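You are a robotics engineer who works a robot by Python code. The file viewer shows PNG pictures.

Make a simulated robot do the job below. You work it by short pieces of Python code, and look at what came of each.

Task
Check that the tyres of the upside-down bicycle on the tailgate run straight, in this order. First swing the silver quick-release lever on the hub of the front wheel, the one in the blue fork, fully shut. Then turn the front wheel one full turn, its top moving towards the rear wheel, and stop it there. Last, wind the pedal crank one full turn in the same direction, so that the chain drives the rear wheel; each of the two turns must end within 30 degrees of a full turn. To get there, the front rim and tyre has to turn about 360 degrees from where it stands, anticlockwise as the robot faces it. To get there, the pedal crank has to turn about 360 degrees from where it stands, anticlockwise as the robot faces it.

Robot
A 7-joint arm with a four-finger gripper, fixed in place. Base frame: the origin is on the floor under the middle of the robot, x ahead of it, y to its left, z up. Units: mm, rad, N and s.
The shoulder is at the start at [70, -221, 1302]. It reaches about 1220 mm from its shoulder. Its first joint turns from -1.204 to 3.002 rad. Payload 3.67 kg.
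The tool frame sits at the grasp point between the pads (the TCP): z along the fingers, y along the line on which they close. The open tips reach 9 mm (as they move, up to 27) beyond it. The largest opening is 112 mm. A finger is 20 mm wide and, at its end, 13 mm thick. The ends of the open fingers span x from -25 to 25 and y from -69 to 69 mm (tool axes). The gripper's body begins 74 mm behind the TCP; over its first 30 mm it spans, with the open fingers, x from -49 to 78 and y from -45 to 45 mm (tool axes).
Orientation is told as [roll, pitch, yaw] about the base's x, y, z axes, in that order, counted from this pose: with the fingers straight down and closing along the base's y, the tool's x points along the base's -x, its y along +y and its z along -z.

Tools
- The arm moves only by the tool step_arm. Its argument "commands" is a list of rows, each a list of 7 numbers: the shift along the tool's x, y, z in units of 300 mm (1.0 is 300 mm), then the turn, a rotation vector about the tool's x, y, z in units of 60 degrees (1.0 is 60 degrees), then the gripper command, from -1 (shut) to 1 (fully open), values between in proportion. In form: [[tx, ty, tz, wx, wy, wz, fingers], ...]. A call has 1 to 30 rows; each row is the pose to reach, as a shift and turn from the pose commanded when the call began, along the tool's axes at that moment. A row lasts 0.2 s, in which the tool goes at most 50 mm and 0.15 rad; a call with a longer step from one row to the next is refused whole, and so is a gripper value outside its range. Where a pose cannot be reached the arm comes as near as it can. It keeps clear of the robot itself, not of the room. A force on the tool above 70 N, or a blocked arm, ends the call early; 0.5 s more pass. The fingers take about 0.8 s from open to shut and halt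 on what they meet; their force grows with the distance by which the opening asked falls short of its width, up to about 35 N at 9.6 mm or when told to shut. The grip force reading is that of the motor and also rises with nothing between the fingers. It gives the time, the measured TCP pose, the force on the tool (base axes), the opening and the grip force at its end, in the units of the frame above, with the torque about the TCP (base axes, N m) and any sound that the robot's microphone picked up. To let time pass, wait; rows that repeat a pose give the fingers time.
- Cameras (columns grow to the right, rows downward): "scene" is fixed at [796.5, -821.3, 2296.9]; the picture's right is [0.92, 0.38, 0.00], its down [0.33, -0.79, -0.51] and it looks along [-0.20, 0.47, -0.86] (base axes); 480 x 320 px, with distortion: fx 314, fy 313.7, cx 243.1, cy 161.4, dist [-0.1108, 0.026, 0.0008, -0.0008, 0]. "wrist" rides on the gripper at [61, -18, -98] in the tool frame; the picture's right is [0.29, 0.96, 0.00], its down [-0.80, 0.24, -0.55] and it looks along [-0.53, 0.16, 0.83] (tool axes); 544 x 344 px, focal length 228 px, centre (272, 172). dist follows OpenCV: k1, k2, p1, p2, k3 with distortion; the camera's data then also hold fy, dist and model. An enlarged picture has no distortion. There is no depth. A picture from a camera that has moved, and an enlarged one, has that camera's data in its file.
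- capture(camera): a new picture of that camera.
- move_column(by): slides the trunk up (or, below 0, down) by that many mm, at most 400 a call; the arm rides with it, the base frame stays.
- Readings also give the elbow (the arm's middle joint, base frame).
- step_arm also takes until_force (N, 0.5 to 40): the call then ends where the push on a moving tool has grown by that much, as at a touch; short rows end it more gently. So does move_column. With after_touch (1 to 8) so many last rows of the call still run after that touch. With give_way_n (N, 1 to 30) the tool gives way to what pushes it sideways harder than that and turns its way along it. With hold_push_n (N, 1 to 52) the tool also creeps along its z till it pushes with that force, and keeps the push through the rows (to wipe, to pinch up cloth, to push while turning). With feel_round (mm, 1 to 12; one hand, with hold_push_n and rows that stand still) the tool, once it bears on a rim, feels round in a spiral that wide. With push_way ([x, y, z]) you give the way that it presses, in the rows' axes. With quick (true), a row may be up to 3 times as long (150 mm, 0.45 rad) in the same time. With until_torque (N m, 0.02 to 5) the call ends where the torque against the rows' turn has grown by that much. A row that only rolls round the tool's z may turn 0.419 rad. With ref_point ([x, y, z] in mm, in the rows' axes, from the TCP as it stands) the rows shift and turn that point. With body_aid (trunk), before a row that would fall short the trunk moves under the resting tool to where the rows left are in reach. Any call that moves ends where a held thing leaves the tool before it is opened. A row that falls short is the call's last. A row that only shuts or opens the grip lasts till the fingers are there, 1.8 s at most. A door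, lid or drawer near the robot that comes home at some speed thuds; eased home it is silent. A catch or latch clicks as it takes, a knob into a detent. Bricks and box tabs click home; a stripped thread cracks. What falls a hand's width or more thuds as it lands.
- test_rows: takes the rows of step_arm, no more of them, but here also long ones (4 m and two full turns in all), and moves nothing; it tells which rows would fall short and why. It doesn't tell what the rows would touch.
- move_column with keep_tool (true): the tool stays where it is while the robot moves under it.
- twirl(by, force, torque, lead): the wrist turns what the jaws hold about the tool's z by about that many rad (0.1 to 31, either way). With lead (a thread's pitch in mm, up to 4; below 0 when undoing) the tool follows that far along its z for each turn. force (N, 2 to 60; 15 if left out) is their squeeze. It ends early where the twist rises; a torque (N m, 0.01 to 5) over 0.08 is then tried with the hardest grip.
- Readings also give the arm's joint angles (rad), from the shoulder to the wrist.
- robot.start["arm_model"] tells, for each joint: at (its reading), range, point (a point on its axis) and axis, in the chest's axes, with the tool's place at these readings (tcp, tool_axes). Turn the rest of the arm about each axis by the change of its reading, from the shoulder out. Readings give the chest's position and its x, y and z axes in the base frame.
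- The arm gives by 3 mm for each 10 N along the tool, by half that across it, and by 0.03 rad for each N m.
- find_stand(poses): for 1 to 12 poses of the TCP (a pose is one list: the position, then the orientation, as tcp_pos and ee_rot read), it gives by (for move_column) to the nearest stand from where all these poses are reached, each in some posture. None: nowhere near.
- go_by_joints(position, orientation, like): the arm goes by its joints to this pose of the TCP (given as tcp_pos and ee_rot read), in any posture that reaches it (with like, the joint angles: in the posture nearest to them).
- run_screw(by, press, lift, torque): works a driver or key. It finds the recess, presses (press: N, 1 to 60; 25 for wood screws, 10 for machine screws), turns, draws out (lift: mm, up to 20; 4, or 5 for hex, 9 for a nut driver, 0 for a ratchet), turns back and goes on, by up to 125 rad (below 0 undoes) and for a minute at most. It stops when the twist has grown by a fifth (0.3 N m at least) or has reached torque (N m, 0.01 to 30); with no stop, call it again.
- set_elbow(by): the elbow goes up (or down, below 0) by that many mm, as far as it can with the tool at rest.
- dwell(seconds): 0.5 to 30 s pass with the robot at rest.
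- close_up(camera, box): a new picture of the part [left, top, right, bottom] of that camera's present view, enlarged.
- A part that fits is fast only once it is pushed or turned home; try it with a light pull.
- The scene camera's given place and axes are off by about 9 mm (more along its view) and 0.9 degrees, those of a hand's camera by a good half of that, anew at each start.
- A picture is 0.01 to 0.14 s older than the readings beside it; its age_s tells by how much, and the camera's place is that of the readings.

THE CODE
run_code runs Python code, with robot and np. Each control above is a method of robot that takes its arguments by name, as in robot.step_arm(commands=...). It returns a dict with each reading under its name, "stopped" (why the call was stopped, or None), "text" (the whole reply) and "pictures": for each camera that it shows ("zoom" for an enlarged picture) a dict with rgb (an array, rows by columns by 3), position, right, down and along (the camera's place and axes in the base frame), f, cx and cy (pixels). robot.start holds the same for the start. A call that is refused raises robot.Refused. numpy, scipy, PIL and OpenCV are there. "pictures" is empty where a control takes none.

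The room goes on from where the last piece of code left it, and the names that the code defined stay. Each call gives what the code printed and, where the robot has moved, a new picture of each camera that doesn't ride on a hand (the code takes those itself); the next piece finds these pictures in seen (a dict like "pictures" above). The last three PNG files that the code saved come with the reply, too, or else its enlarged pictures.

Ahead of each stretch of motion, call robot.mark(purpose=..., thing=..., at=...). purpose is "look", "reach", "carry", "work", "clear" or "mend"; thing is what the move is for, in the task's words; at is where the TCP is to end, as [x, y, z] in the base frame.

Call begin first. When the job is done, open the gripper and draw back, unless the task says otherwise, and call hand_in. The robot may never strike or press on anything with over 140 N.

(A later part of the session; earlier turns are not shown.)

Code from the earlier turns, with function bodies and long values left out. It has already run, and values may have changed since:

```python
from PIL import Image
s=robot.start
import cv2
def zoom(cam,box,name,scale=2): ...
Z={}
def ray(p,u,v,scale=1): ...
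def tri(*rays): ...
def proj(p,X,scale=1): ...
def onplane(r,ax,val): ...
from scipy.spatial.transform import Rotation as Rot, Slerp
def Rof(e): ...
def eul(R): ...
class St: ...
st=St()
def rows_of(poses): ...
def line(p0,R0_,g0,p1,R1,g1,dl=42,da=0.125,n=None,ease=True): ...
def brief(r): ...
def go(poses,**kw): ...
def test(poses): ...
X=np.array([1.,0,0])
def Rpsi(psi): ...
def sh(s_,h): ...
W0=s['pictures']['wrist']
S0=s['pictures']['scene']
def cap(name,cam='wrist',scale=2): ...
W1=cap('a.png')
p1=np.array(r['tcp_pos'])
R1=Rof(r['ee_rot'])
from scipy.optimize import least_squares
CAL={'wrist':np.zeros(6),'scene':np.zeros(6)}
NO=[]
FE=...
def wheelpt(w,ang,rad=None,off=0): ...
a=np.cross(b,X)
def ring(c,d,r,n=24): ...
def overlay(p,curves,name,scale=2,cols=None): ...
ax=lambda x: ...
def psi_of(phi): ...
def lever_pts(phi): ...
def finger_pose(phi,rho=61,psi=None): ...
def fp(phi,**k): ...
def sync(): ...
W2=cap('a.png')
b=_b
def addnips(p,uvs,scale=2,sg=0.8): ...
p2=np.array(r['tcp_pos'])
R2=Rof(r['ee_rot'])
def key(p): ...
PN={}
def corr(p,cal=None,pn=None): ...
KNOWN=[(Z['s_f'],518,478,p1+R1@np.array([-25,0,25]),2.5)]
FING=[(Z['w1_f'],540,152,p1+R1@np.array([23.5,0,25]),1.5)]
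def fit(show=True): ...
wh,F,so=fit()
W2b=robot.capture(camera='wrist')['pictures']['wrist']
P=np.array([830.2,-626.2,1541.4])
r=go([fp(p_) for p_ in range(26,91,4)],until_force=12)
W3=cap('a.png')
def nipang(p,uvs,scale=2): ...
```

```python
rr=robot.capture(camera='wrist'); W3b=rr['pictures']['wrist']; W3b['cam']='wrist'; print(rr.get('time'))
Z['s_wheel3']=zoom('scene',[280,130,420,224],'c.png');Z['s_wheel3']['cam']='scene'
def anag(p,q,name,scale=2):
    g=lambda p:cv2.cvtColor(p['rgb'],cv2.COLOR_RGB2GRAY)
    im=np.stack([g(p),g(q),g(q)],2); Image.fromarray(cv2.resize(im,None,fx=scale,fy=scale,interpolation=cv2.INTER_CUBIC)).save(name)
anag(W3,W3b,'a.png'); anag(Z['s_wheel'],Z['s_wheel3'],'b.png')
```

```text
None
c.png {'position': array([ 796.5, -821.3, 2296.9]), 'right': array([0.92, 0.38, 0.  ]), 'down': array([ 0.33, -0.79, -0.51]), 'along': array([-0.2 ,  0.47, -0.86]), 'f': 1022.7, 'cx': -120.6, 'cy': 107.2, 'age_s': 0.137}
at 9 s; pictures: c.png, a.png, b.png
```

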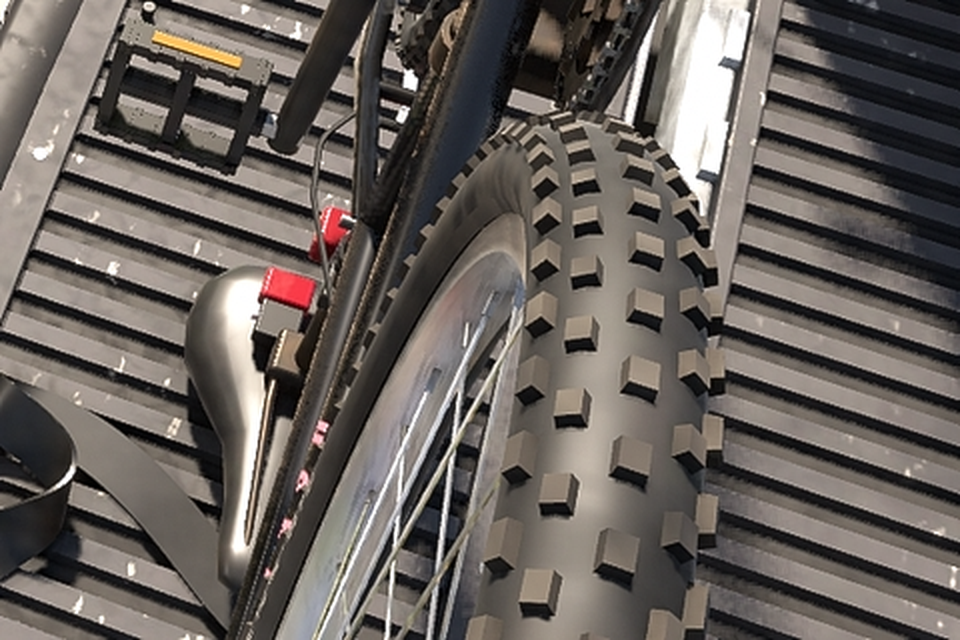

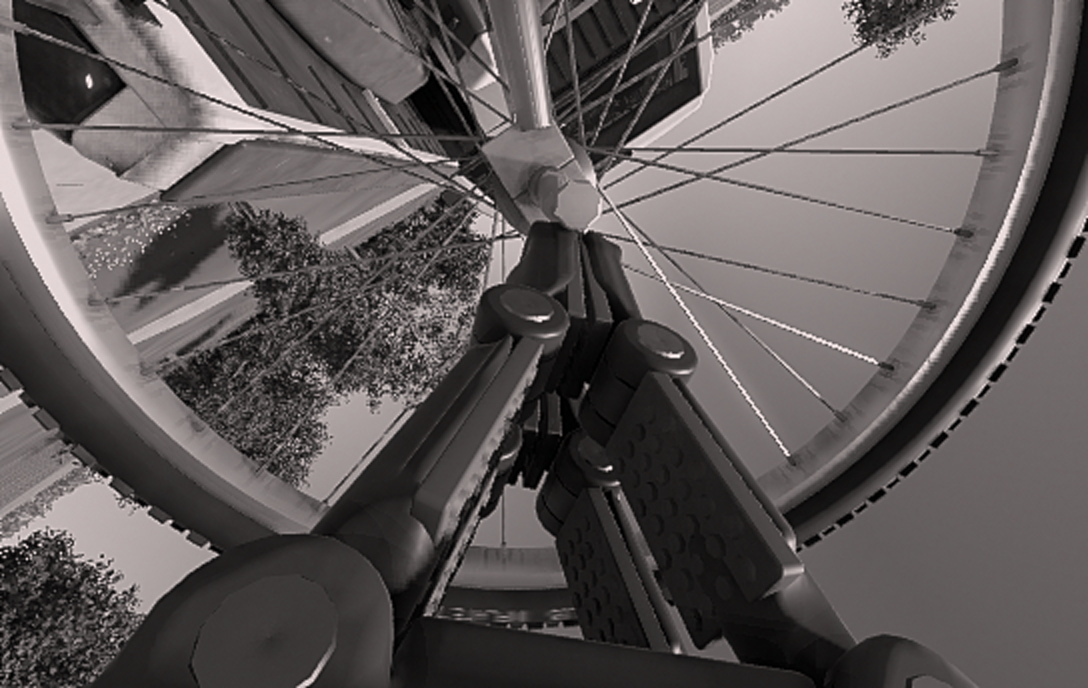

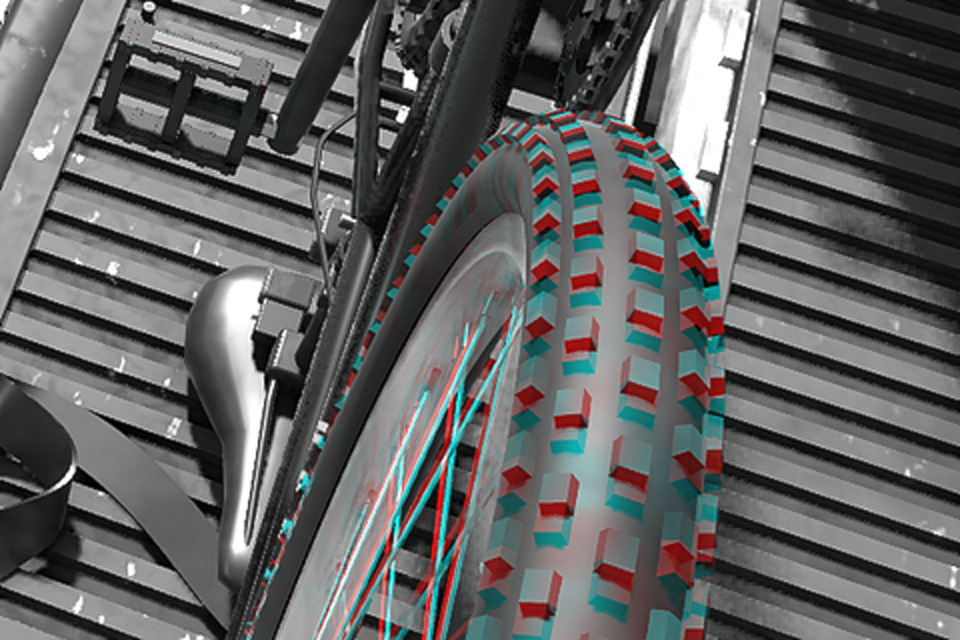

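```python
def rewarp(src,dst):
    h,w=dst['rgb'].shape[:2]; u,v=np.meshgrid(np.arange(w),np.arange(h))
    d=np.array(dst['along'])+((u.ravel()+.5-dst['cx'])/dst['f'])[:,None]*dst['right']+((v.ravel()+.5-dst['cy'])/dst['f'])[:,None]*dst['down']
    uv=(proj(src,np.array(src['position'])+1000*d)-.5).astype(np.float32).reshape(h,w,2)
    q=dict(dst); q['rgb']=cv2.remap(src['rgb'],uv[...,0],uv[...,1],cv2.INTER_CUBIC); return q
anag(rewarp(Z['s_lever'],Z['s_2']),Z['s_2'],'a.png')
anag(rewarp(S0,Z['s_wheel']),Z['s_wheel'],'b.png')
anag(Z['s_2'],Z['s_3'],'c.png')
```

```text
at 9 s; pictures: a.png, b.png, c.png
```

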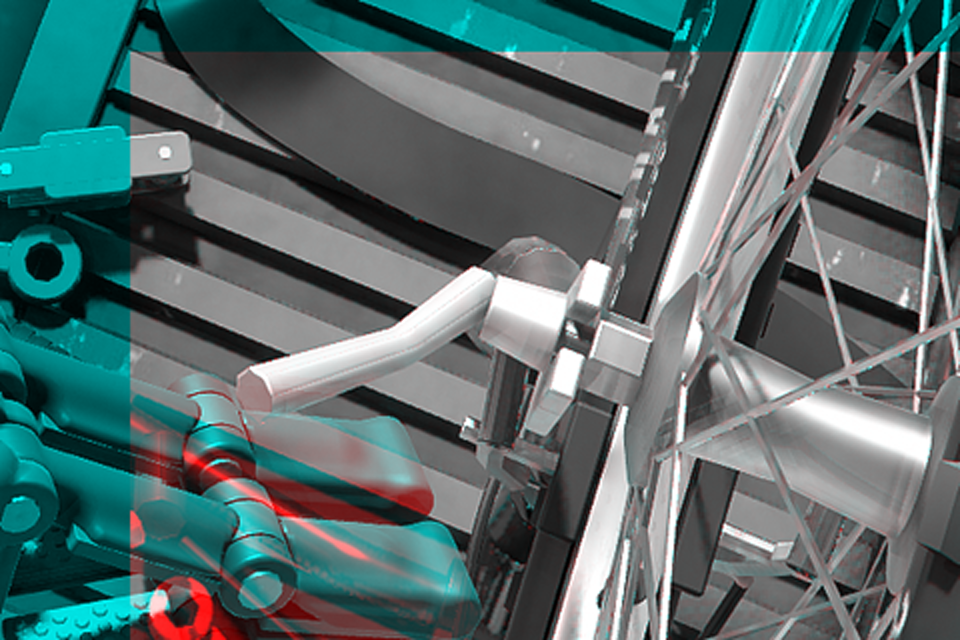

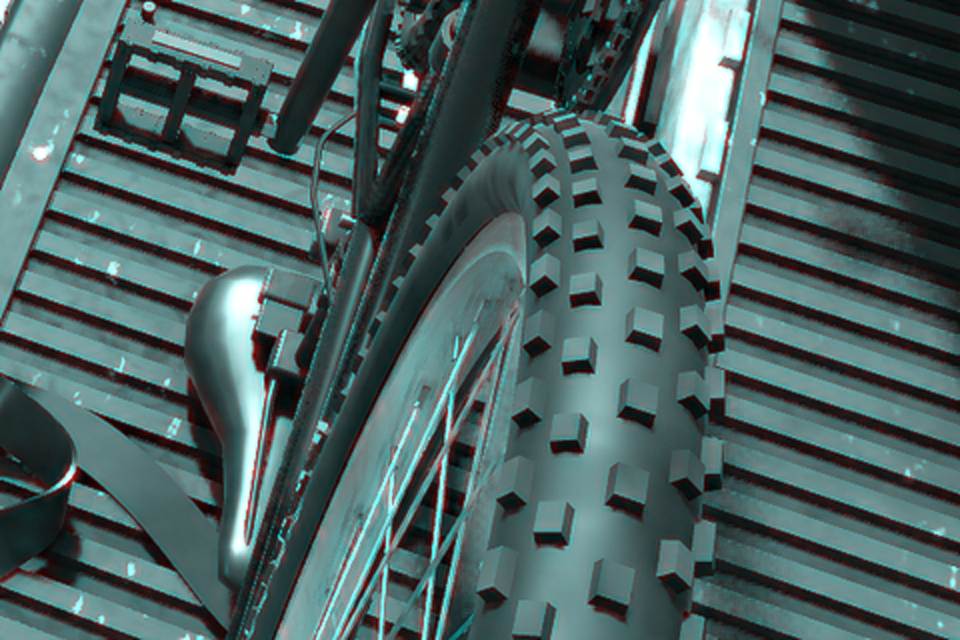

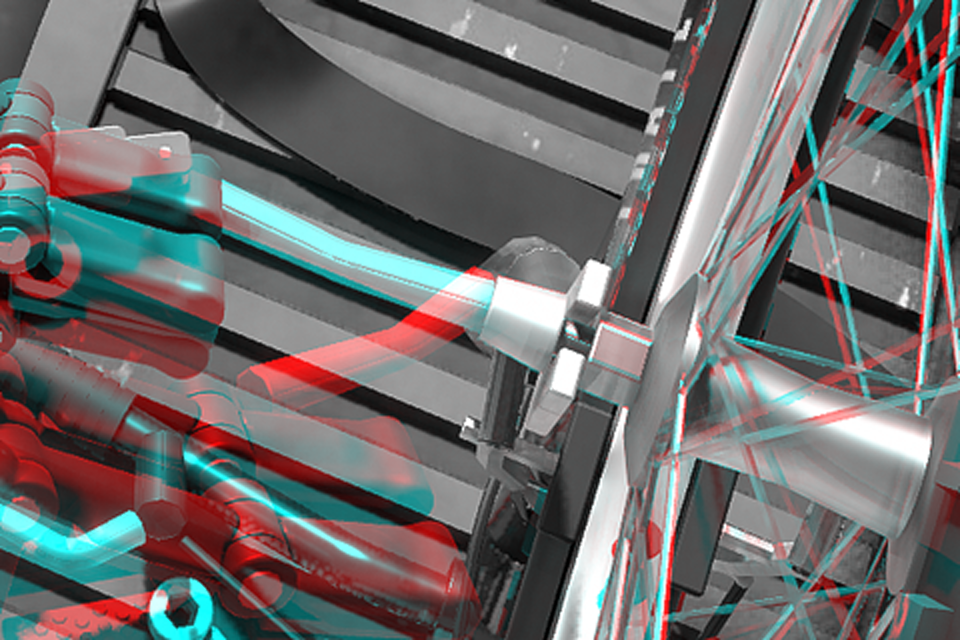

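```python
phis=list(np.arange(94,163,4))+list(np.linspace(165,188,12))
r=go([fp(p_) for p_ in phis],until_force=20)
print(r['text'])
def phi_now(r):
    pm=np.array(r['tcp_pos']); ph=np.arange(90,200,2.); d=[np.linalg.norm(fp(x)[0]-pm) for x in ph]; return ph[np.argmin(d)],min(d)
print(phi_now(r))
W4=cap('a.png');W4['cam']='wrist'
Z['s_4']=zoom('scene',[255,225,345,285],'b.png');Z['s_4']['cam']='scene'
```

```text
{'stopped': None, 'time': 15.6, 'tcp_pos': [794.1, -591.9, 1513.5], 'ee_rot': [1.817, -0.68, -1.958], 'ft_force': [-11.0, 0.7, -0.5], 'torque': [0.01, 0.1, 0.12], 'grip_width': 0.0, 'grip_force': 29.1, 'joint angles': [2.604, -0.073, -0.775, 1.936, 2.786, -1.121, -1.587], 'elbow': [360.8, -211.1, 1736.7]}
{"joints allow a turn about the tool's z of": [5.411, -1.745]}
time: 15.6
tcp_pos: [794.1, -591.9, 1513.5]
ee_rot: [1.817, -0.68, -1.958]
ft_force: [-11.0, 0.7, -0.5]
torque: [0.01, 0.1, 0.12]
grip_width: 0.0
grip_force: 29.1
joint angles: [2.604, -0.073, -0.775, 1.936, 2.786, -1.121, -1.587]
elbow: [360.8, -211.1, 1736.7]
joints allow a turn about the tool's z of: [5.411, -1.745]
trunk travel left (down, up): [-750.0, 90.0]
chest position: [-0.3, -1.3, 1302.4]
chest axes: [[1.0, -0.0004, 0.001], [0.0004, 1.0, 0.0004], [-0.001, -0.0004, 1.0]]
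(np.float64(182.0), np.float64(1.7843260203595368))
b.png {'position': array([ 796.5, -821.3, 2296.9]), 'right': array([0.92, 0.38, 0.  ]), 'down': array([ 0.33, -0.79, -0.51]), 'along': array([-0.2 ,  0.47, -0.86]), 'f': 1585.5, 'cx': -55.3, 'cy': -322.8, 'age_s': 0.139}
at 16 s; pictures: scene, a.png, b.png
```

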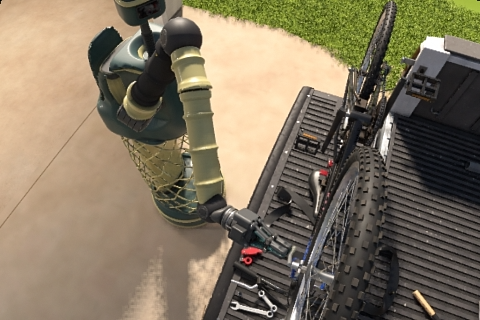

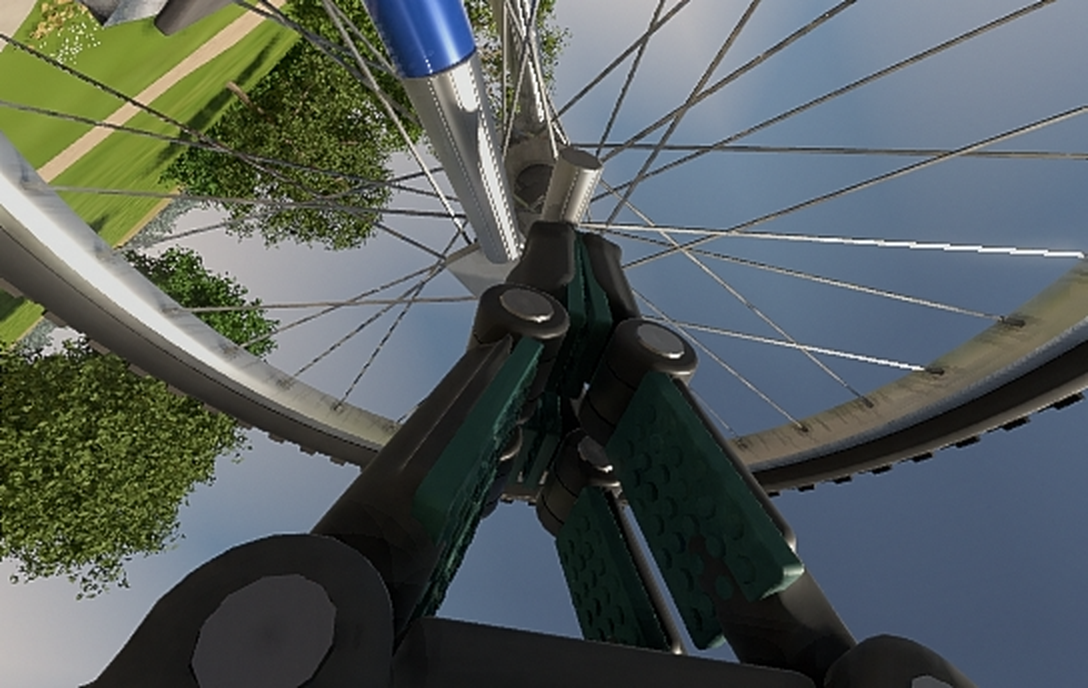

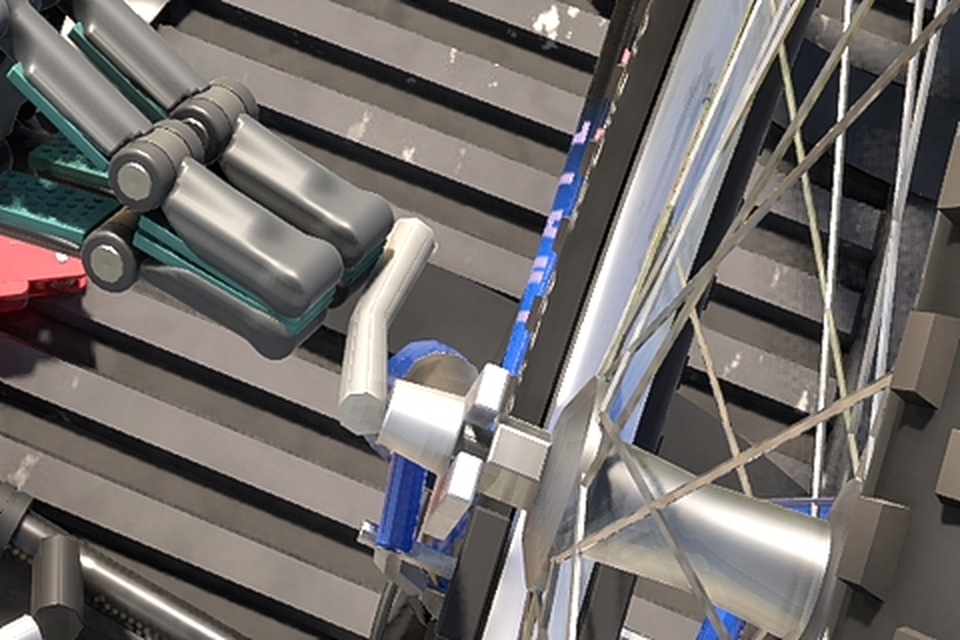

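```python
def lever_angle(p,uv):
    o,d=ray(corr(p),*uv,2); t=((P-o)@a)/(d@a); q=o+t*d-P; return np.degrees(np.arctan2(-q[0],q@b))%360,np.hypot(q[0],q@b)
print(lever_angle(Z['s_4'],(416,236)),lever_angle(Z['s_4'],(360,412)))
print('tip',tri(ray(corr(Z['s_4']),416,236,2),ray(corr(W4),580,158,2)))
print(st.p)
d=-(-X)  # press along +x
r=go([(st.p+X*k,st.R,-1) for k in (1,2,3,4,5,5,5)],until_force=20)
print(r['text'])
Z['s_5']=zoom('scene',[255,225,345,285],'b.png');Z['s_5']['cam']='scene'
anag(Z['s_4'],Z['s_5'],'a.png')
```

```text
(np.float64(179.66675581531302), np.float64(73.92587828164942)) (np.float64(21.22434869316671), np.float64(6.158410894905636))
tip (array([ 829.91, -569.29, 1486.72]), [0.8, 0.8])
[ 800.74 -592.11 1511.76]
{'stopped': None, 'time': 17.1, 'tcp_pos': [795.7, -591.0, 1512.4], 'ee_rot': [1.816, -0.677, -1.954], 'ft_force': [-19.0, 1.4, 0.8], 'torque': [0.01, 0.25, 0.25], 'grip_width': 0.0, 'grip_force': 28.5, 'joint angles': [2.601, -0.072, -0.773, 1.929, 2.784, -1.119, -1.585], 'elbow': [359.3, -209.8, 1735.3]}
{'mean force': [-18.64, 0.93, 1.22], "joints allow a turn about the tool's z of": [5.411, -1.745]}
time: 17.1
tcp_pos: [795.7, -591.0, 1512.4]
ee_rot: [1.816, -0.677, -1.954]
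ft_force: [-19.0, 1.4, 0.8]
mean force: [-18.64, 0.93, 1.22]
torque: [0.01, 0.25, 0.25]
grip_width: 0.0
grip_force: 28.5
joint angles: [2.601, -0.072, -0.773, 1.929, 2.784, -1.119, -1.585]
elbow: [359.3, -209.8, 1735.3]
joints allow a turn about the tool's z of: [5.411, -1.745]
trunk travel left (down, up): [-750.0, 90.0]
chest position: [-3.3, -1.2, 1303.5]
chest axes: [[1.0, -0.0003, 0.0021], [0.0003, 1.0, 0.0002], [-0.0021, -0.0002, 1.0]]
b.png {'position': array([ 796.5, -821.3, 2296.9]), 'right': array([0.92, 0.38, 0.  ]), 'down': array([ 0.33, -0.79, -0.51]), 'along': array([-0.2 ,  0.47, -0.86]), 'f': 1585.5, 'cx': -55.3, 'cy': -322.8, 'age_s': 0.115}
at 17 s; pictures: scene, b.png, a.png
```

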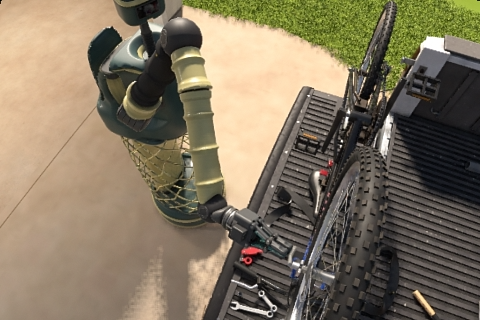

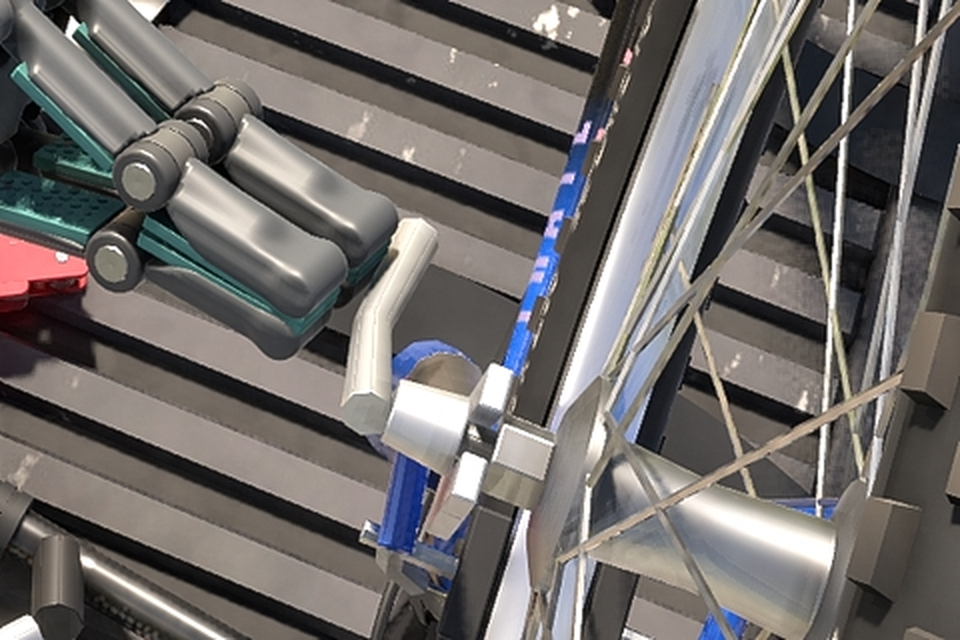

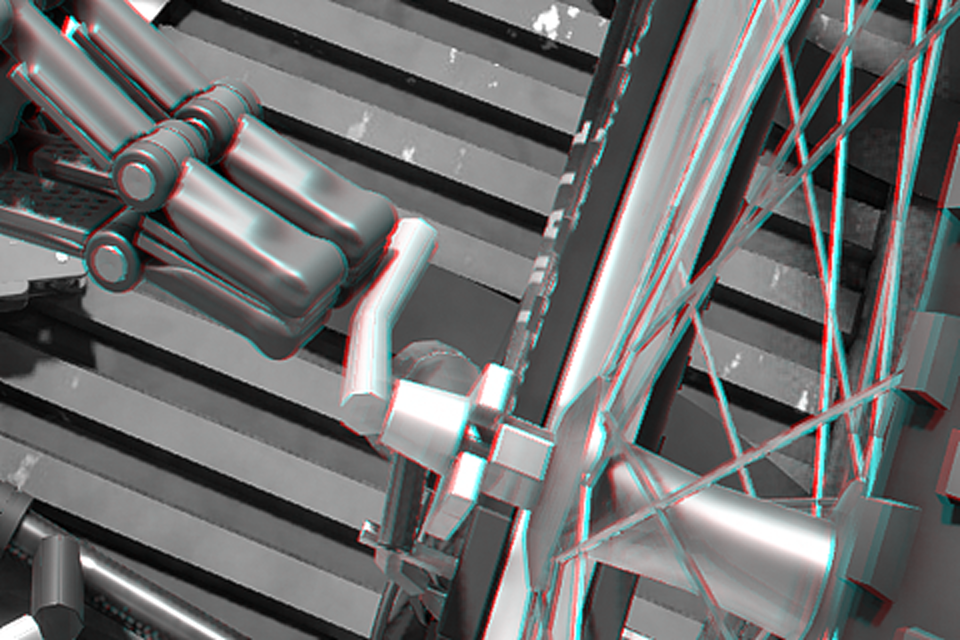

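```python
nipang(W4,[(1023,323),(942,371),(871,405),(806,430),(338,408),(283,384),(225,351),(163,311)])
W5=cap('c.png');W5['cam']='wrist'
def rect(p,x=None,R=380,px=1.2,c=None):
    c=wh[:3] if c is None else c; x=c[0] if x is None else x; n=int(2*R*px); g=(np.arange(n)+.5)/px-R
    Y,Zz=np.meshgrid(-g,-g); pts=np.stack([0*Y.ravel()+x,c[1]+Y.ravel(),c[2]+Zz.ravel()],1); q=corr(p)
    uv=(proj(q,pts)-.5); uv[(pts-q['position'])@q['along']<10]=-99; uv=uv.astype(np.float32).reshape(n,n,2)
    return cv2.remap(p['rgb'],uv[...,0],uv[...,1],cv2.INTER_CUBIC)
Image.fromarray(np.hstack([rect(W0,px=.9),rect(W1,px=.9)])).save('a.png')
Image.fromarray(np.hstack([rect(W3,px=.9),rect(W5,px=.9)])).save('b.png')
# tyre section: rim/tyre border and outer silhouettes
for n,p,uv,x in [('rim top L',Z['w1_l'],(262,150),894),('rim top R',Z['w1_r'],(730,150),894),('rim in R',Z['w1_r'],(680,150),896),('knob L',Z['w1_l'],(10,130),893),('knob R',Z['w1_r'],(857,170),893),('centre knob R',Z['w1_r'],(850,130),900)]:
    q=onplane(ray(corr(p),*uv,2),0,x)-wh[:3]; print(n,np.hypot(q[1],q[2]))
def torus(Rm,rm,angs):
    t=np.linspace(0,2*np.pi,25); return [np.array([wheelpt(wh,A,Rm+rm*np.sin(k),rm*np.cos(k))[0] for k in t]) for A in angs]
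overlay(Z['s_wheel'],torus(305,27,[50,70,80,90,95]),'c.png')
```

```text
[(42.7, 260.2), (52.9, 259.5), (63.0, 259.3), (73.3, 260.1), (164.5, 257.0), (174.5, 260.7), (-175.3, 261.6), (-165.6, 264.8)]
rim top L 265.37970896448996
rim top R 278.87802759990495
rim in R 264.96643612624746
knob L 315.10541750610724
knob R 319.65501620767725
centre knob R 325.6962717499542
at 17 s; pictures: a.png, b.png, c.png
```

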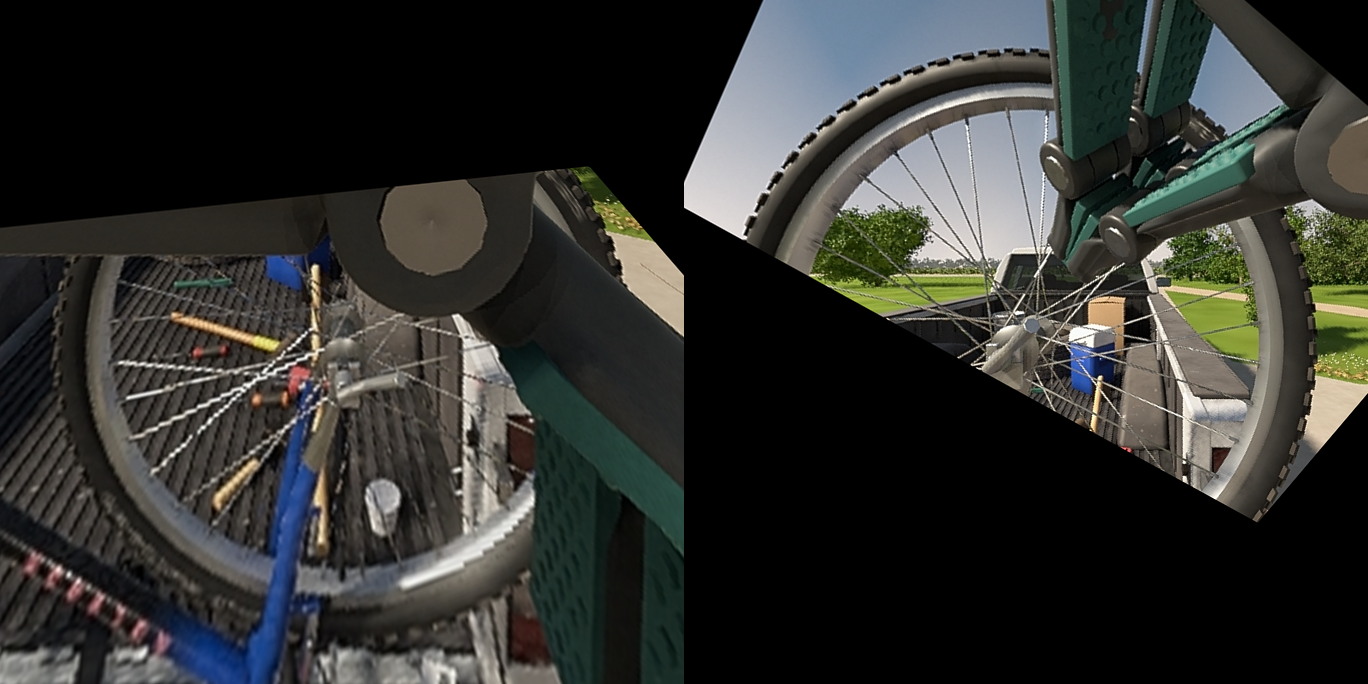

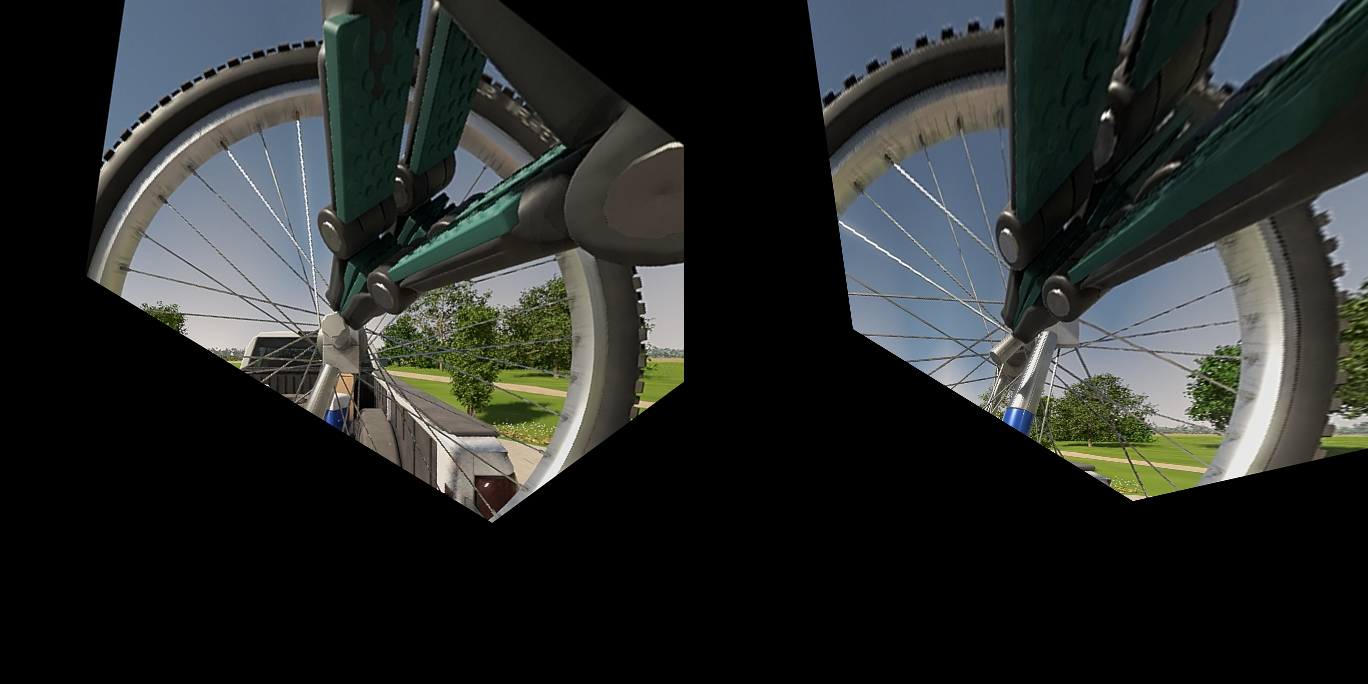

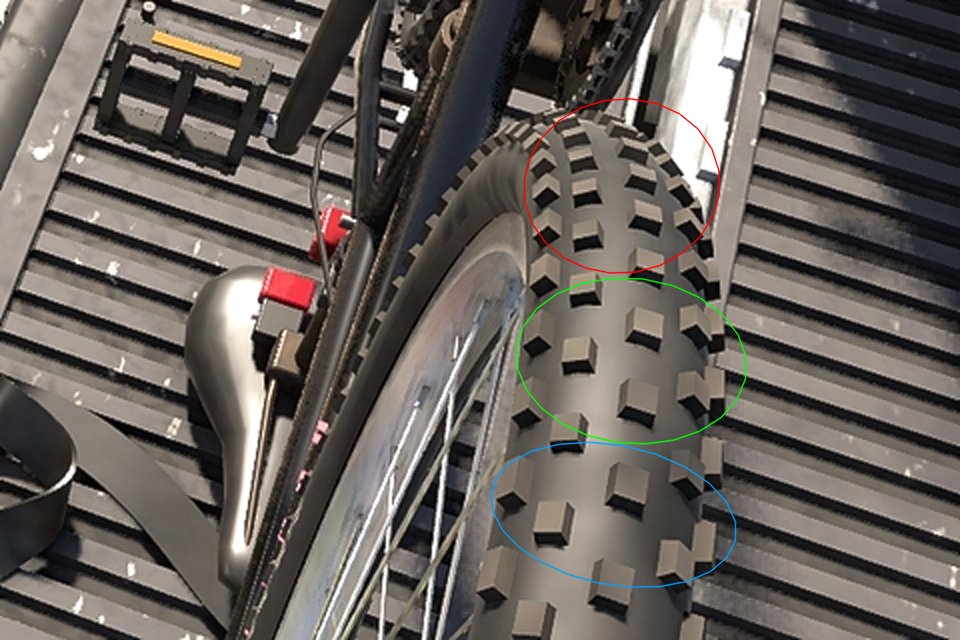

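```python
from scipy.interpolate import PchipInterpolator, CubicSpline
def retime(fun,dl=42,da=0.135,N=400,ramp=1.5,n=None):
    us=np.linspace(0,1,N); Q=[fun(u) for u in us]
    ds=[max(np.linalg.norm(Q[i+1][0]-Q[i][0])/dl,np.linalg.norm(Rot.from_matrix(Q[i][1].T@Q[i+1][1]).as_rotvec())/da,1e-6) for i in range(N-1)]
    S_=np.r_[0,np.cumsum(ds)]; n=n or int(np.ceil(S_[-1]+ramp))
    t=np.linspace(0,n,2000); v=np.minimum(1,np.minimum(t,n-t)/ramp+1e-3); c=np.cumsum(v); c=(c-c[0])/(c[-1]-c[0])*S_[-1]
    return [fun(float(np.interp(np.interp(k,t,c),S_,us))) for k in range(1,n+1)]
CW=np.array([905.5,-626,1541.5]); NW=X.copy(); RG=292.5
def Rth(th,sign=1):
    t=np.radians(th); rr=np.array([0,np.cos(t),np.sin(t)]); rr=rr-(rr@NW)*NW; rr/=np.linalg.norm(rr); y=sign*rr
    return np.stack([np.cross(y,NW),y,NW],1),rr
def wp(th,u,g,sign=1):
    R,rr=Rth(th,sign); return (CW+RG*rr-NW*(u+25),R,g)
def gcmd(w): return w/56-1
def path(pts,R1,g1,us=None,r0=0.0,r1=1.0,gwin=(0.1,0.8),**k):
    pts=np.array([st.p]+list(pts)); d=np.r_[0,np.cumsum(np.linalg.norm(np.diff(pts,axis=0),axis=1))]
    us=d/d[-1] if us is None else us; sp=PchipInterpolator(us,pts); Ra=st.R.copy(); g0=st.g
    rv=Rot.from_matrix(Ra.T@R1).as_rotvec()
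    return retime(lambda u:(sp(u),Ra@Rot.from_rotvec(rv*np.clip((u-r0)/(r1-r0),0,1)).as_matrix(),g0+(g1-g0)*np.clip((u-gwin[0])/(gwin[1]-gwin[0]),0,1)),**k)
for sign in (1,-1):
  for th0 in (175,):
    stg=wp(th0,70,gcmd(100),sign)
    pth=path([[760,-600,1514],[750,-680,1530],[770,-850,1558],stg[0]],stg[1],stg[2],r0=0.08)
    print(sign,len(pth))
    test(pth[1::2]+[stg]+[wp(t,3,0,sign) for t in np.linspace(th0,th0-180,13)])
```

```text
1 19
every row is in reach
-1 11
would fall short: row 18, 19 (row 18: joint 2, 5 at its end (1 is at the shoulder); short by 59.0 mm and 0.209 rad; another posture of the arm reaches the last pose; with body_aid the robot looks for a place from which the rows are in reach)
at 17 s; pictures: scene
```

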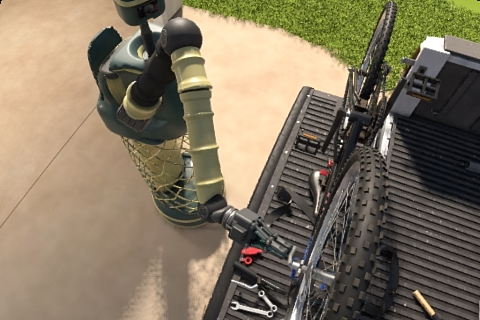

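```python
stg=wp(175,72,gcmd(100),1)
pth=path([[765,-598,1513],[750,-680,1530],[770,-850,1558],stg[0]],stg[1],stg[2],r0=0.08,gwin=(0.2,0.8))
robot.mark(purpose='reach',thing='front rim and tyre',at=[float(v) for v in wp(175,3,0)[0]])
r=go(pth); print(st.p)
W6=cap('a.png');W6['cam']='wrist'
Z['s_6']=zoom('scene',[255,225,345,285],'b.png');Z['s_6']['cam']='scene'
print(lever_angle(Z['s_6'],(414,236)))
```

```text
{'stopped': None, 'time': 22.3, 'tcp_pos': [809.7, -910.1, 1570.8], 'ee_rot': [1.526, 1.481, -1.614], 'ft_force': [0.3, -0.4, 0.3], 'torque': [-0.01, 0.0, 0.03], 'grip_width': 100.5, 'grip_force': 0.1, 'joint angles': [2.632, 0.59, -0.75, 1.056, 1.728, -0.934, 1.176], 'elbow': [292.8, -532.1, 1656.5]}
{"joints allow a turn about the tool's z of": [1.745, -4.538]}
[ 808.5  -917.39 1566.99]
b.png {'position': array([ 796.5, -821.3, 2296.9]), 'right': array([0.92, 0.38, 0.  ]), 'down': array([ 0.33, -0.79, -0.51]), 'along': array([-0.2 ,  0.47, -0.86]), 'f': 1585.5, 'cx': -55.3, 'cy': -322.8, 'age_s': 0.106}
(np.float64(179.2941427600329), np.float64(73.57660591924153))
at 22 s; pictures: scene, a.png, b.png
```

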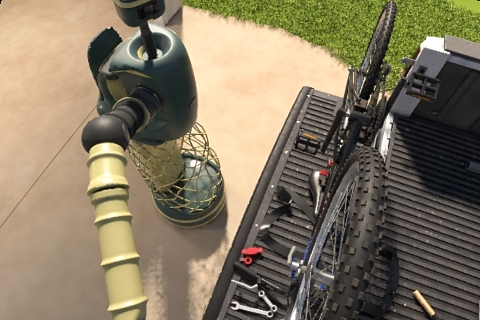

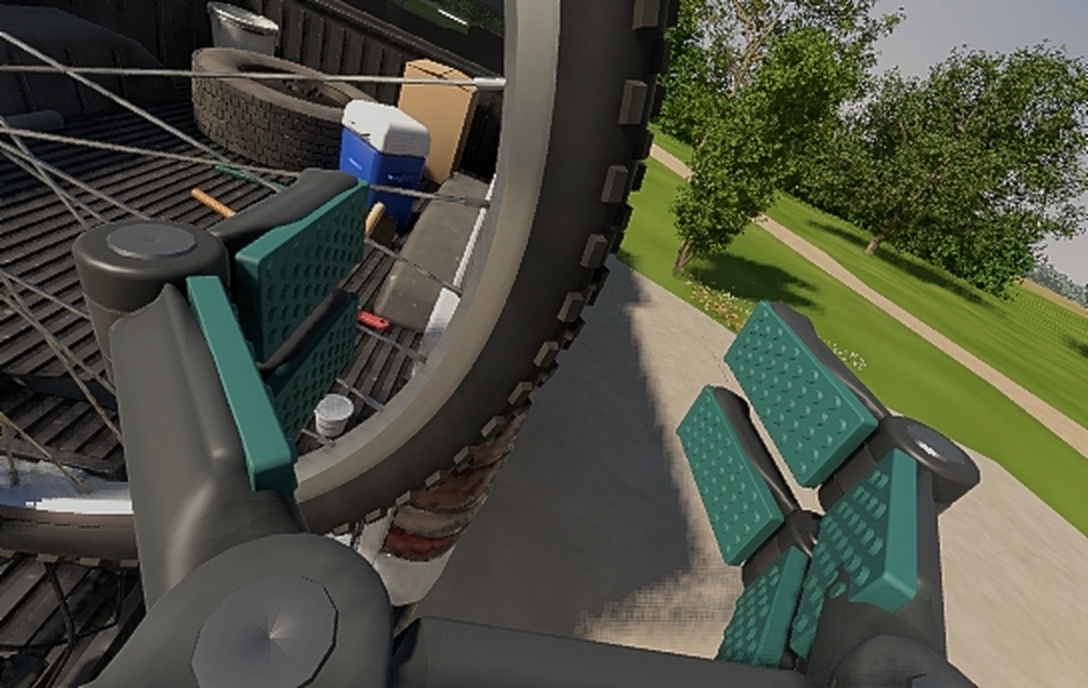

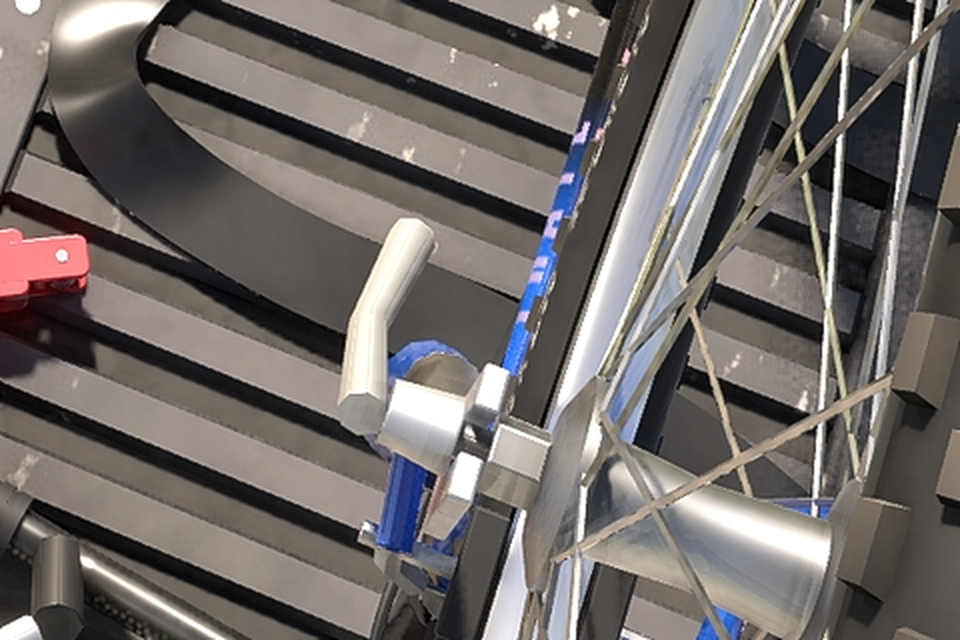

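```python
def Rcam(p):
    M=np.stack([p['right'],p['down'],p['along']],1); return M
T_c=Rof(s['ee_rot']).T@Rcam(W0)
Rm=Rof(r['ee_rot']); print('rot err (base)',Rot.from_matrix(Rm@st.R.T).as_rotvec()*1000, r['chest position'],r['chest axes'])
Z['w6_a']=zoom('wrist',[170,0,360,120],'a.png');Z['w6_a']['cam']='wrist'
Z['w6_b']=zoom('wrist',[110,130,300,250],'b.png');Z['w6_b']['cam']='wrist'
Z['w6_c']=zoom('wrist',[0,200,130,282],'c.png');Z['w6_c']['cam']='wrist'
```

```text
rot err (base) [-2.44  4.01  1.42] [0.5, -3.0, 1303.7] [[1.0, 0.0, -0.0002], [0.0, 1.0, 0.0022], [0.0002, -0.0022, 1.0]]
a.png {'position': array([ 712.5, -887.1, 1630.9]), 'right': array([ 0.  , -0.93,  0.37]), 'down': array([-0.56, -0.31, -0.77]), 'along': array([ 0.83, -0.21, -0.52]), 'f': 652.3, 'cx': 292.0, 'cy': 492.5, 'age_s': 0.138}
b.png {'position': array([ 712.5, -887.1, 1630.9]), 'right': array([ 0.  , -0.93,  0.37]), 'down': array([-0.56, -0.31, -0.77]), 'along': array([ 0.83, -0.21, -0.52]), 'f': 652.3, 'cx': 463.8, 'cy': 120.5, 'age_s': 0.138}
c.png {'position': array([ 712.5, -887.1, 1630.9]), 'right': array([ 0.  , -0.93,  0.37]), 'down': array([-0.56, -0.31, -0.77]), 'along': array([ 0.83, -0.21, -0.52]), 'f': 953.4, 'cx': 1138.2, 'cy': -116.7, 'age_s': 0.138}
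at 22 s; pictures: a.png, b.png, c.png
```

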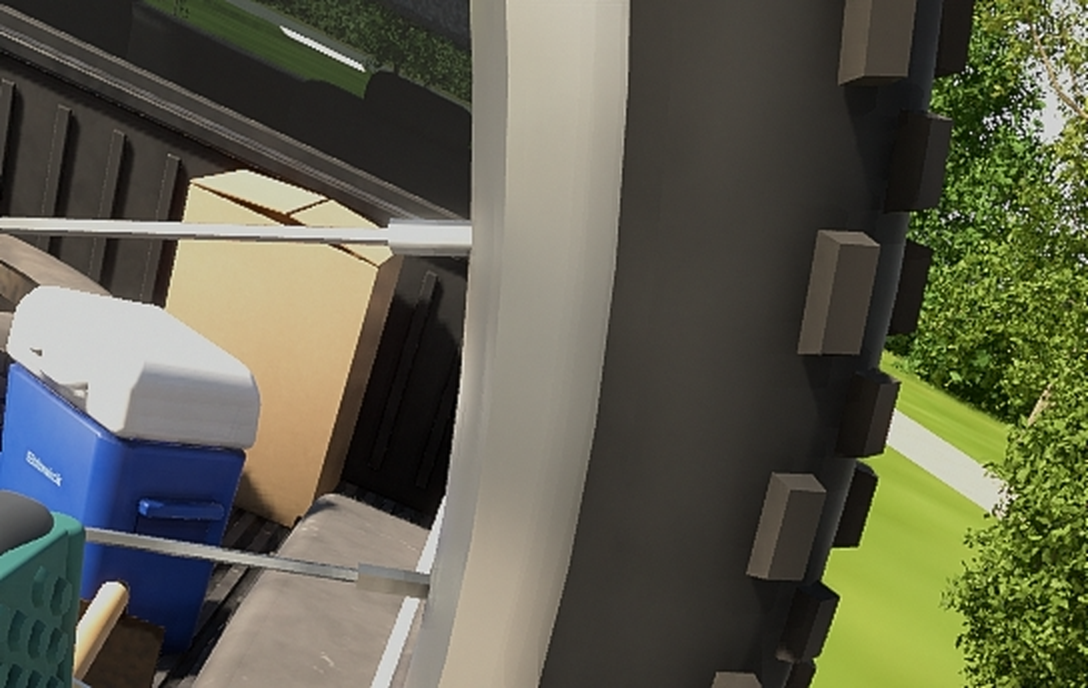

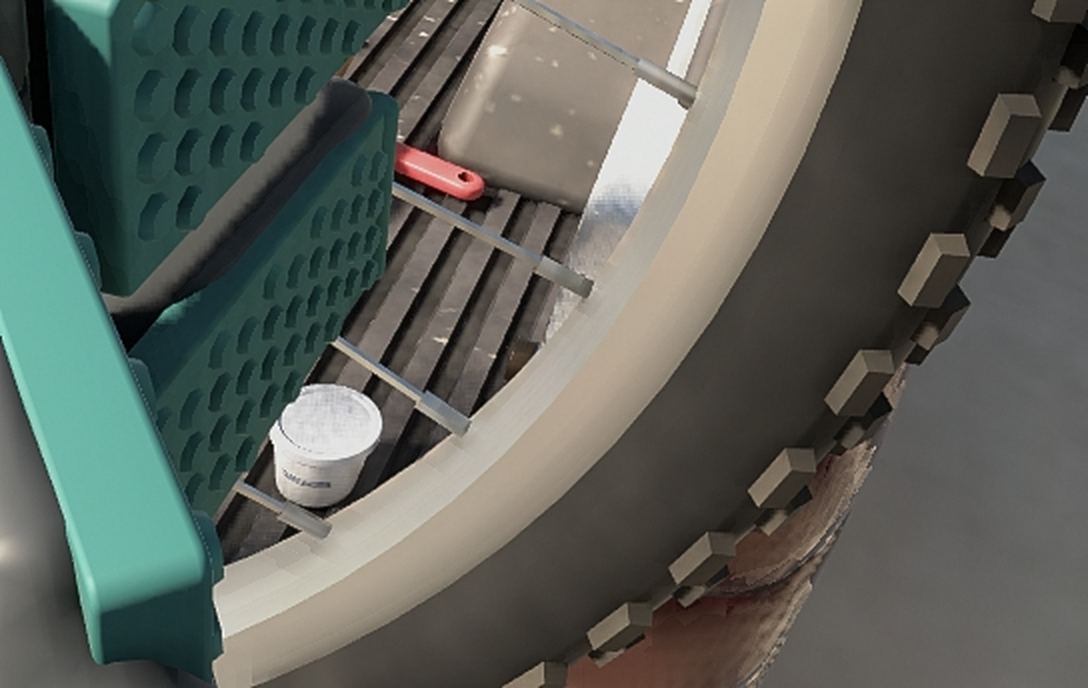

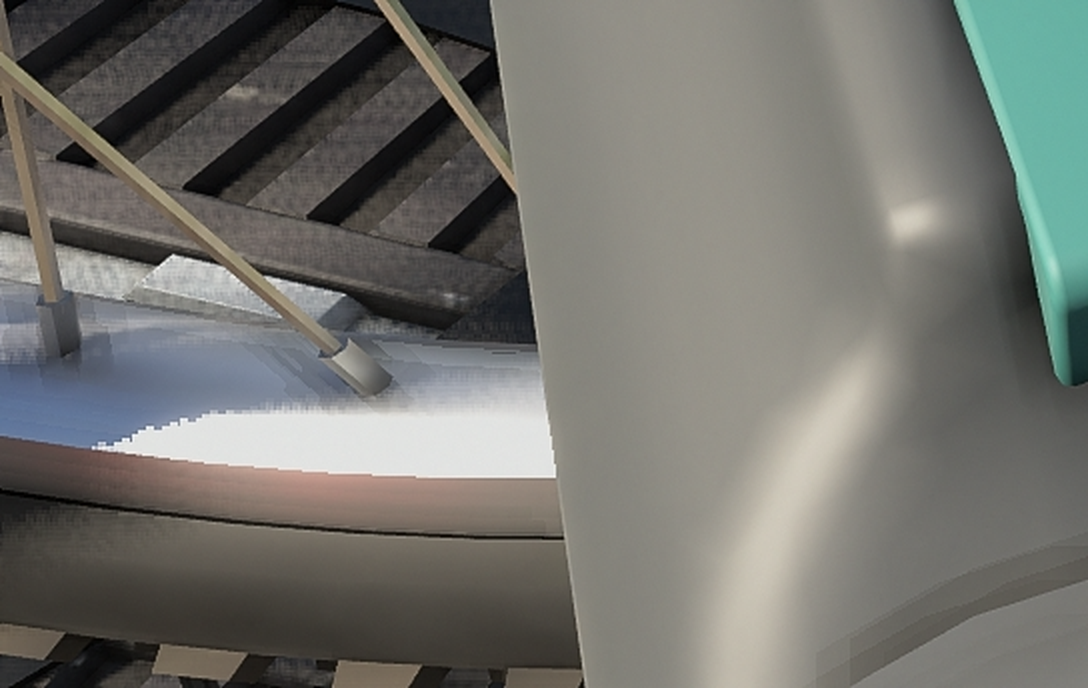

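```python
for k in('w6_a','w6_b','w6_c'): Z[k]['cam']='wrist'
def addn(p,uvs,ph0,scale=2,sg=1.0):
    for u,v in uvs:
        q=onplane(ray(corr(p),u,v,scale),0,wh[0]); d=q-wh[:3]; t=np.degrees(np.arctan2(d[2],d[1])); print(round(t,1),np.hypot(d[1],d[2]).round(1),end='; ')
        NO.append((p,u/scale,v/scale,round((t-5-ph0)/10)*10+5,sg))
    print()
addn(W3,[(1016,63),(998,153),(972,234),(937,306),(892,368),(846,420),(796,464),(258,475),(198,429),(143,372),(92,302),(50,219),(14,125)],3.4)
addn(Z['w6_a'],[(472,238),(430,585)],-1.6,sg=1.5)
addn(Z['w6_b'],[(693,98),(588,289),(464,428),(326,532)],-1.6,sg=1.2)
addn(Z['w6_c'],[(378,385),(63,352)],-1.6,sg=1.5)
PH={}
def fit(show=False):
    names=list(FE)
    keys=sorted({key(o[0]) for o in NO if o[0]['cam']=='wrist'}|{key(o[0]) for n in names for o in FE[n] if o[0]['cam']=='wrist'})
    P0=[tri(*[ray(p,u,v,2) for p,u,v in FE[n]])[0] for n in names]; nf=19+3*len(names); nk=len(keys)
    x=np.r_[CAL['wrist'],CAL['scene'],wh,np.ravel(P0),np.zeros(7*nk)]
    k0={key(W0),key(W1)}
    def res(x):
        cal={'wrist':x[:6],'scene':x[6:12]}; w=x[12:19]; cache={}; pn={k:x[nf+6*i:nf+6*i+6] for i,k in enumerate(keys)}; ph={k:x[nf+6*nk+i] for i,k in enumerate(keys)}
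        def C(p):
            if id(p) not in cache: cache[id(p)]=corr(p,cal,pn)
            return cache[id(p)]
        o=[x[:3]/3,x[3:6]/0.33,x[6:9]/6,x[9:12]/0.55]+[pn[k]/[.8,.8,.8,.15,.15,.15] for k in keys]+[[ph[k]/(0.05 if k in k0 else 20)] for k in keys]
        for p,u,v,t,sg in NO: o.append((proj(C(p),wheelpt(w,t+ph[key(p)]))[0]-[u,v])/sg)
        for i,n in enumerate(names):
            for p,u,v in FE[n]: o.append((proj(C(p),x[19+3*i:22+3*i])[0]-[u/2,v/2])/max(1.0,p['f']/900))
        for p,u,v,Xk,sg in KNOWN: o.append((proj(C(p),Xk)[0]-[u/2,v/2])*np.linalg.norm(Xk-p['position'])/p['f']/sg)
        for p,u,v,Xk,sg in FING: o.append((proj(corr(p,cal,{}),Xk)[0]-[u/2,v/2])*np.linalg.norm(Xk-p['position'])/p['f']/sg)
        return np.concatenate(o)
    so=least_squares(res,x,loss='soft_l1',x_scale='jac')
    x=so.x; cov=np.linalg.pinv(so.jac.T@so.jac); sd=np.sqrt(np.diag(cov))
    CAL['wrist']=x[:6];CAL['scene']=x[6:12]; PN.clear(); PN.update({k:x[nf+6*i:nf+6*i+6] for i,k in enumerate(keys)})
    print('wrist',x[:6],sd[:6],'\nscene',x[6:12],sd[6:12],'\nwheel',x[12:19],sd[12:19],'rms',np.sqrt(np.mean(so.fun**2)))
    for i,k in enumerate(keys): PH[k]=x[nf+6*nk+i]; print(np.array(k[1:]),PN[k],round(PH[k],2))
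    F={n:x[19+3*i:22+3*i] for i,n in enumerate(names)}
    if show:
        for i,n in enumerate(names): print(n,F[n],sd[19+3*i:22+3*i])
    return x[12:19],F,so
wh,F,so=fit(True)
for n,uv,u in [('rim in',(508,130),12),('rim top',(624,130),12),('tyre sil',(925,130),2),('knob',(951,130),5)]:
    q=onplane(ray(corr(Z['w6_a']),*uv,2),0,wh[0]-u)-wh[:3]; print(n,np.hypot(q[1],q[2]))
```

```text
18.6 259.5; 28.5 258.7; 38.5 259.6; 48.6 260.3; 58.8 258.7; 68.7 259.4; 78.7 260.6; 168.9 262.2; 179.0 262.5; -171.1 262.4; -161.1 262.5; -151.1 261.9; -141.4 263.7; 
164.0 260.2; 174.0 260.6; 
-176.0 260.8; -166.0 261.3; -156.1 261.5; -146.1 262.3; 
-106.8 262.1; -96.9 262.5; 
wrist [-1.03 -4.17  0.83 -0.27 -0.05 -0.24] [0.95 1.17 1.56 0.19 0.15 0.22] 
scene [-2.68  3.03 -0.06  0.22 -0.19  0.17] [4.75 4.15 5.08 0.29 0.39 0.44] 
wheel [ 908.19 -625.15 1540.35   -0.     -0.02  261.47    0.25] [1.82 1.09 1.08 0.2  0.14 1.28 0.26] rms 0.6164531265349449
[ 372.9 -610.9 1886.6] [ 0.52  0.06  0.03 -0.01  0.1  -0.01] -0.01
[ 583.5 -747.7 1628.3] [-0.5  -0.03  1.32 -0.07  0.01 -0.03] 0.01
[ 641.5 -637.6 1530.2] [ 0.25 -0.    0.22  0.03  0.12  0.04] 3.52
[ 701.3 -707.2 1584.3] [-0.23 -0.28 -0.87  0.02 -0.12 -0.05] 0.2
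[ 712.5 -887.1 1630.9] [ 0.24 -0.16 -0.39  0.   -0.09  0.02] -1.72
tip [ 790.35 -673.9  1582.62] [1.42 0.91 0.93]
pr+ [ 851.05 -610.72 1552.37] [1.67 1.17 1.1 ]
pr- [ 851.64 -641.65 1552.28] [1.83 1.16 1.45]
bend [ 817.87 -645.37 1557.95] [1.75 1.12 1.42]
handle [2178.45 -559.7  1011.57] [53.42  6.3  22.89]
redlight [871.15   8.43 956.12] [ 7.73 10.53 16.22]
capout [ 833.73 -627.43 1542.15] [1.8  1.16 1.48]
capin [ 849.6  -625.94 1540.28] [1.85 1.18 1.5 ]
root [ 832.17 -620.92 1535.76] [1.85 1.2  1.55]
rim in 266.50789132305
rim top 279.9501230110784
tyre sil 316.91596709578954
knob 319.3984497461309
at 22 s; pictures: none, as the robot has not moved
```

```python
CW=wh[:3].copy(); RG=292.0
tg=wp(175,3.5,gcmd(92))
r=go(line(st.p,st.R,st.g,*tg,n=12,ease=False),until_force=4); print(st.p, r['text'][:200])
W7=cap('a.png');W7['cam']='wrist'
```

```text
{'stopped': None, 'time': 25.8, 'tcp_pos': [880.5, -912.4, 1564.9], 'ee_rot': [1.597, 1.482, -1.539], 'ft_force': [-0.4, -0.4, -0.3], 'torque': [-0.02, -0.01, 0.02], 'grip_width': 91.7, 'grip_force': 0.1, 'joint angles': [2.461, 0.616, -0.663, 0.836, 1.728, -0.892, 1.286], 'elbow': [349.0, -540.3, 1604.4]}
{"joints allow a turn about the tool's z of": [1.571, -4.363]}
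[ 879.69 -916.04 1565.8 ] time: 25.8
tcp_pos: [880.5, -912.4, 1564.9]
ee_rot: [1.597, 1.482, -1.539]
ft_force: [-0.4, -0.4, -0.3]
torque: [-0.02, -0.01, 0.02]
grip_width: 91.7
grip_force: 0.1
joint angles: [2.461, 0.616, -0.66
at 26 s; pictures: scene, a.png
```

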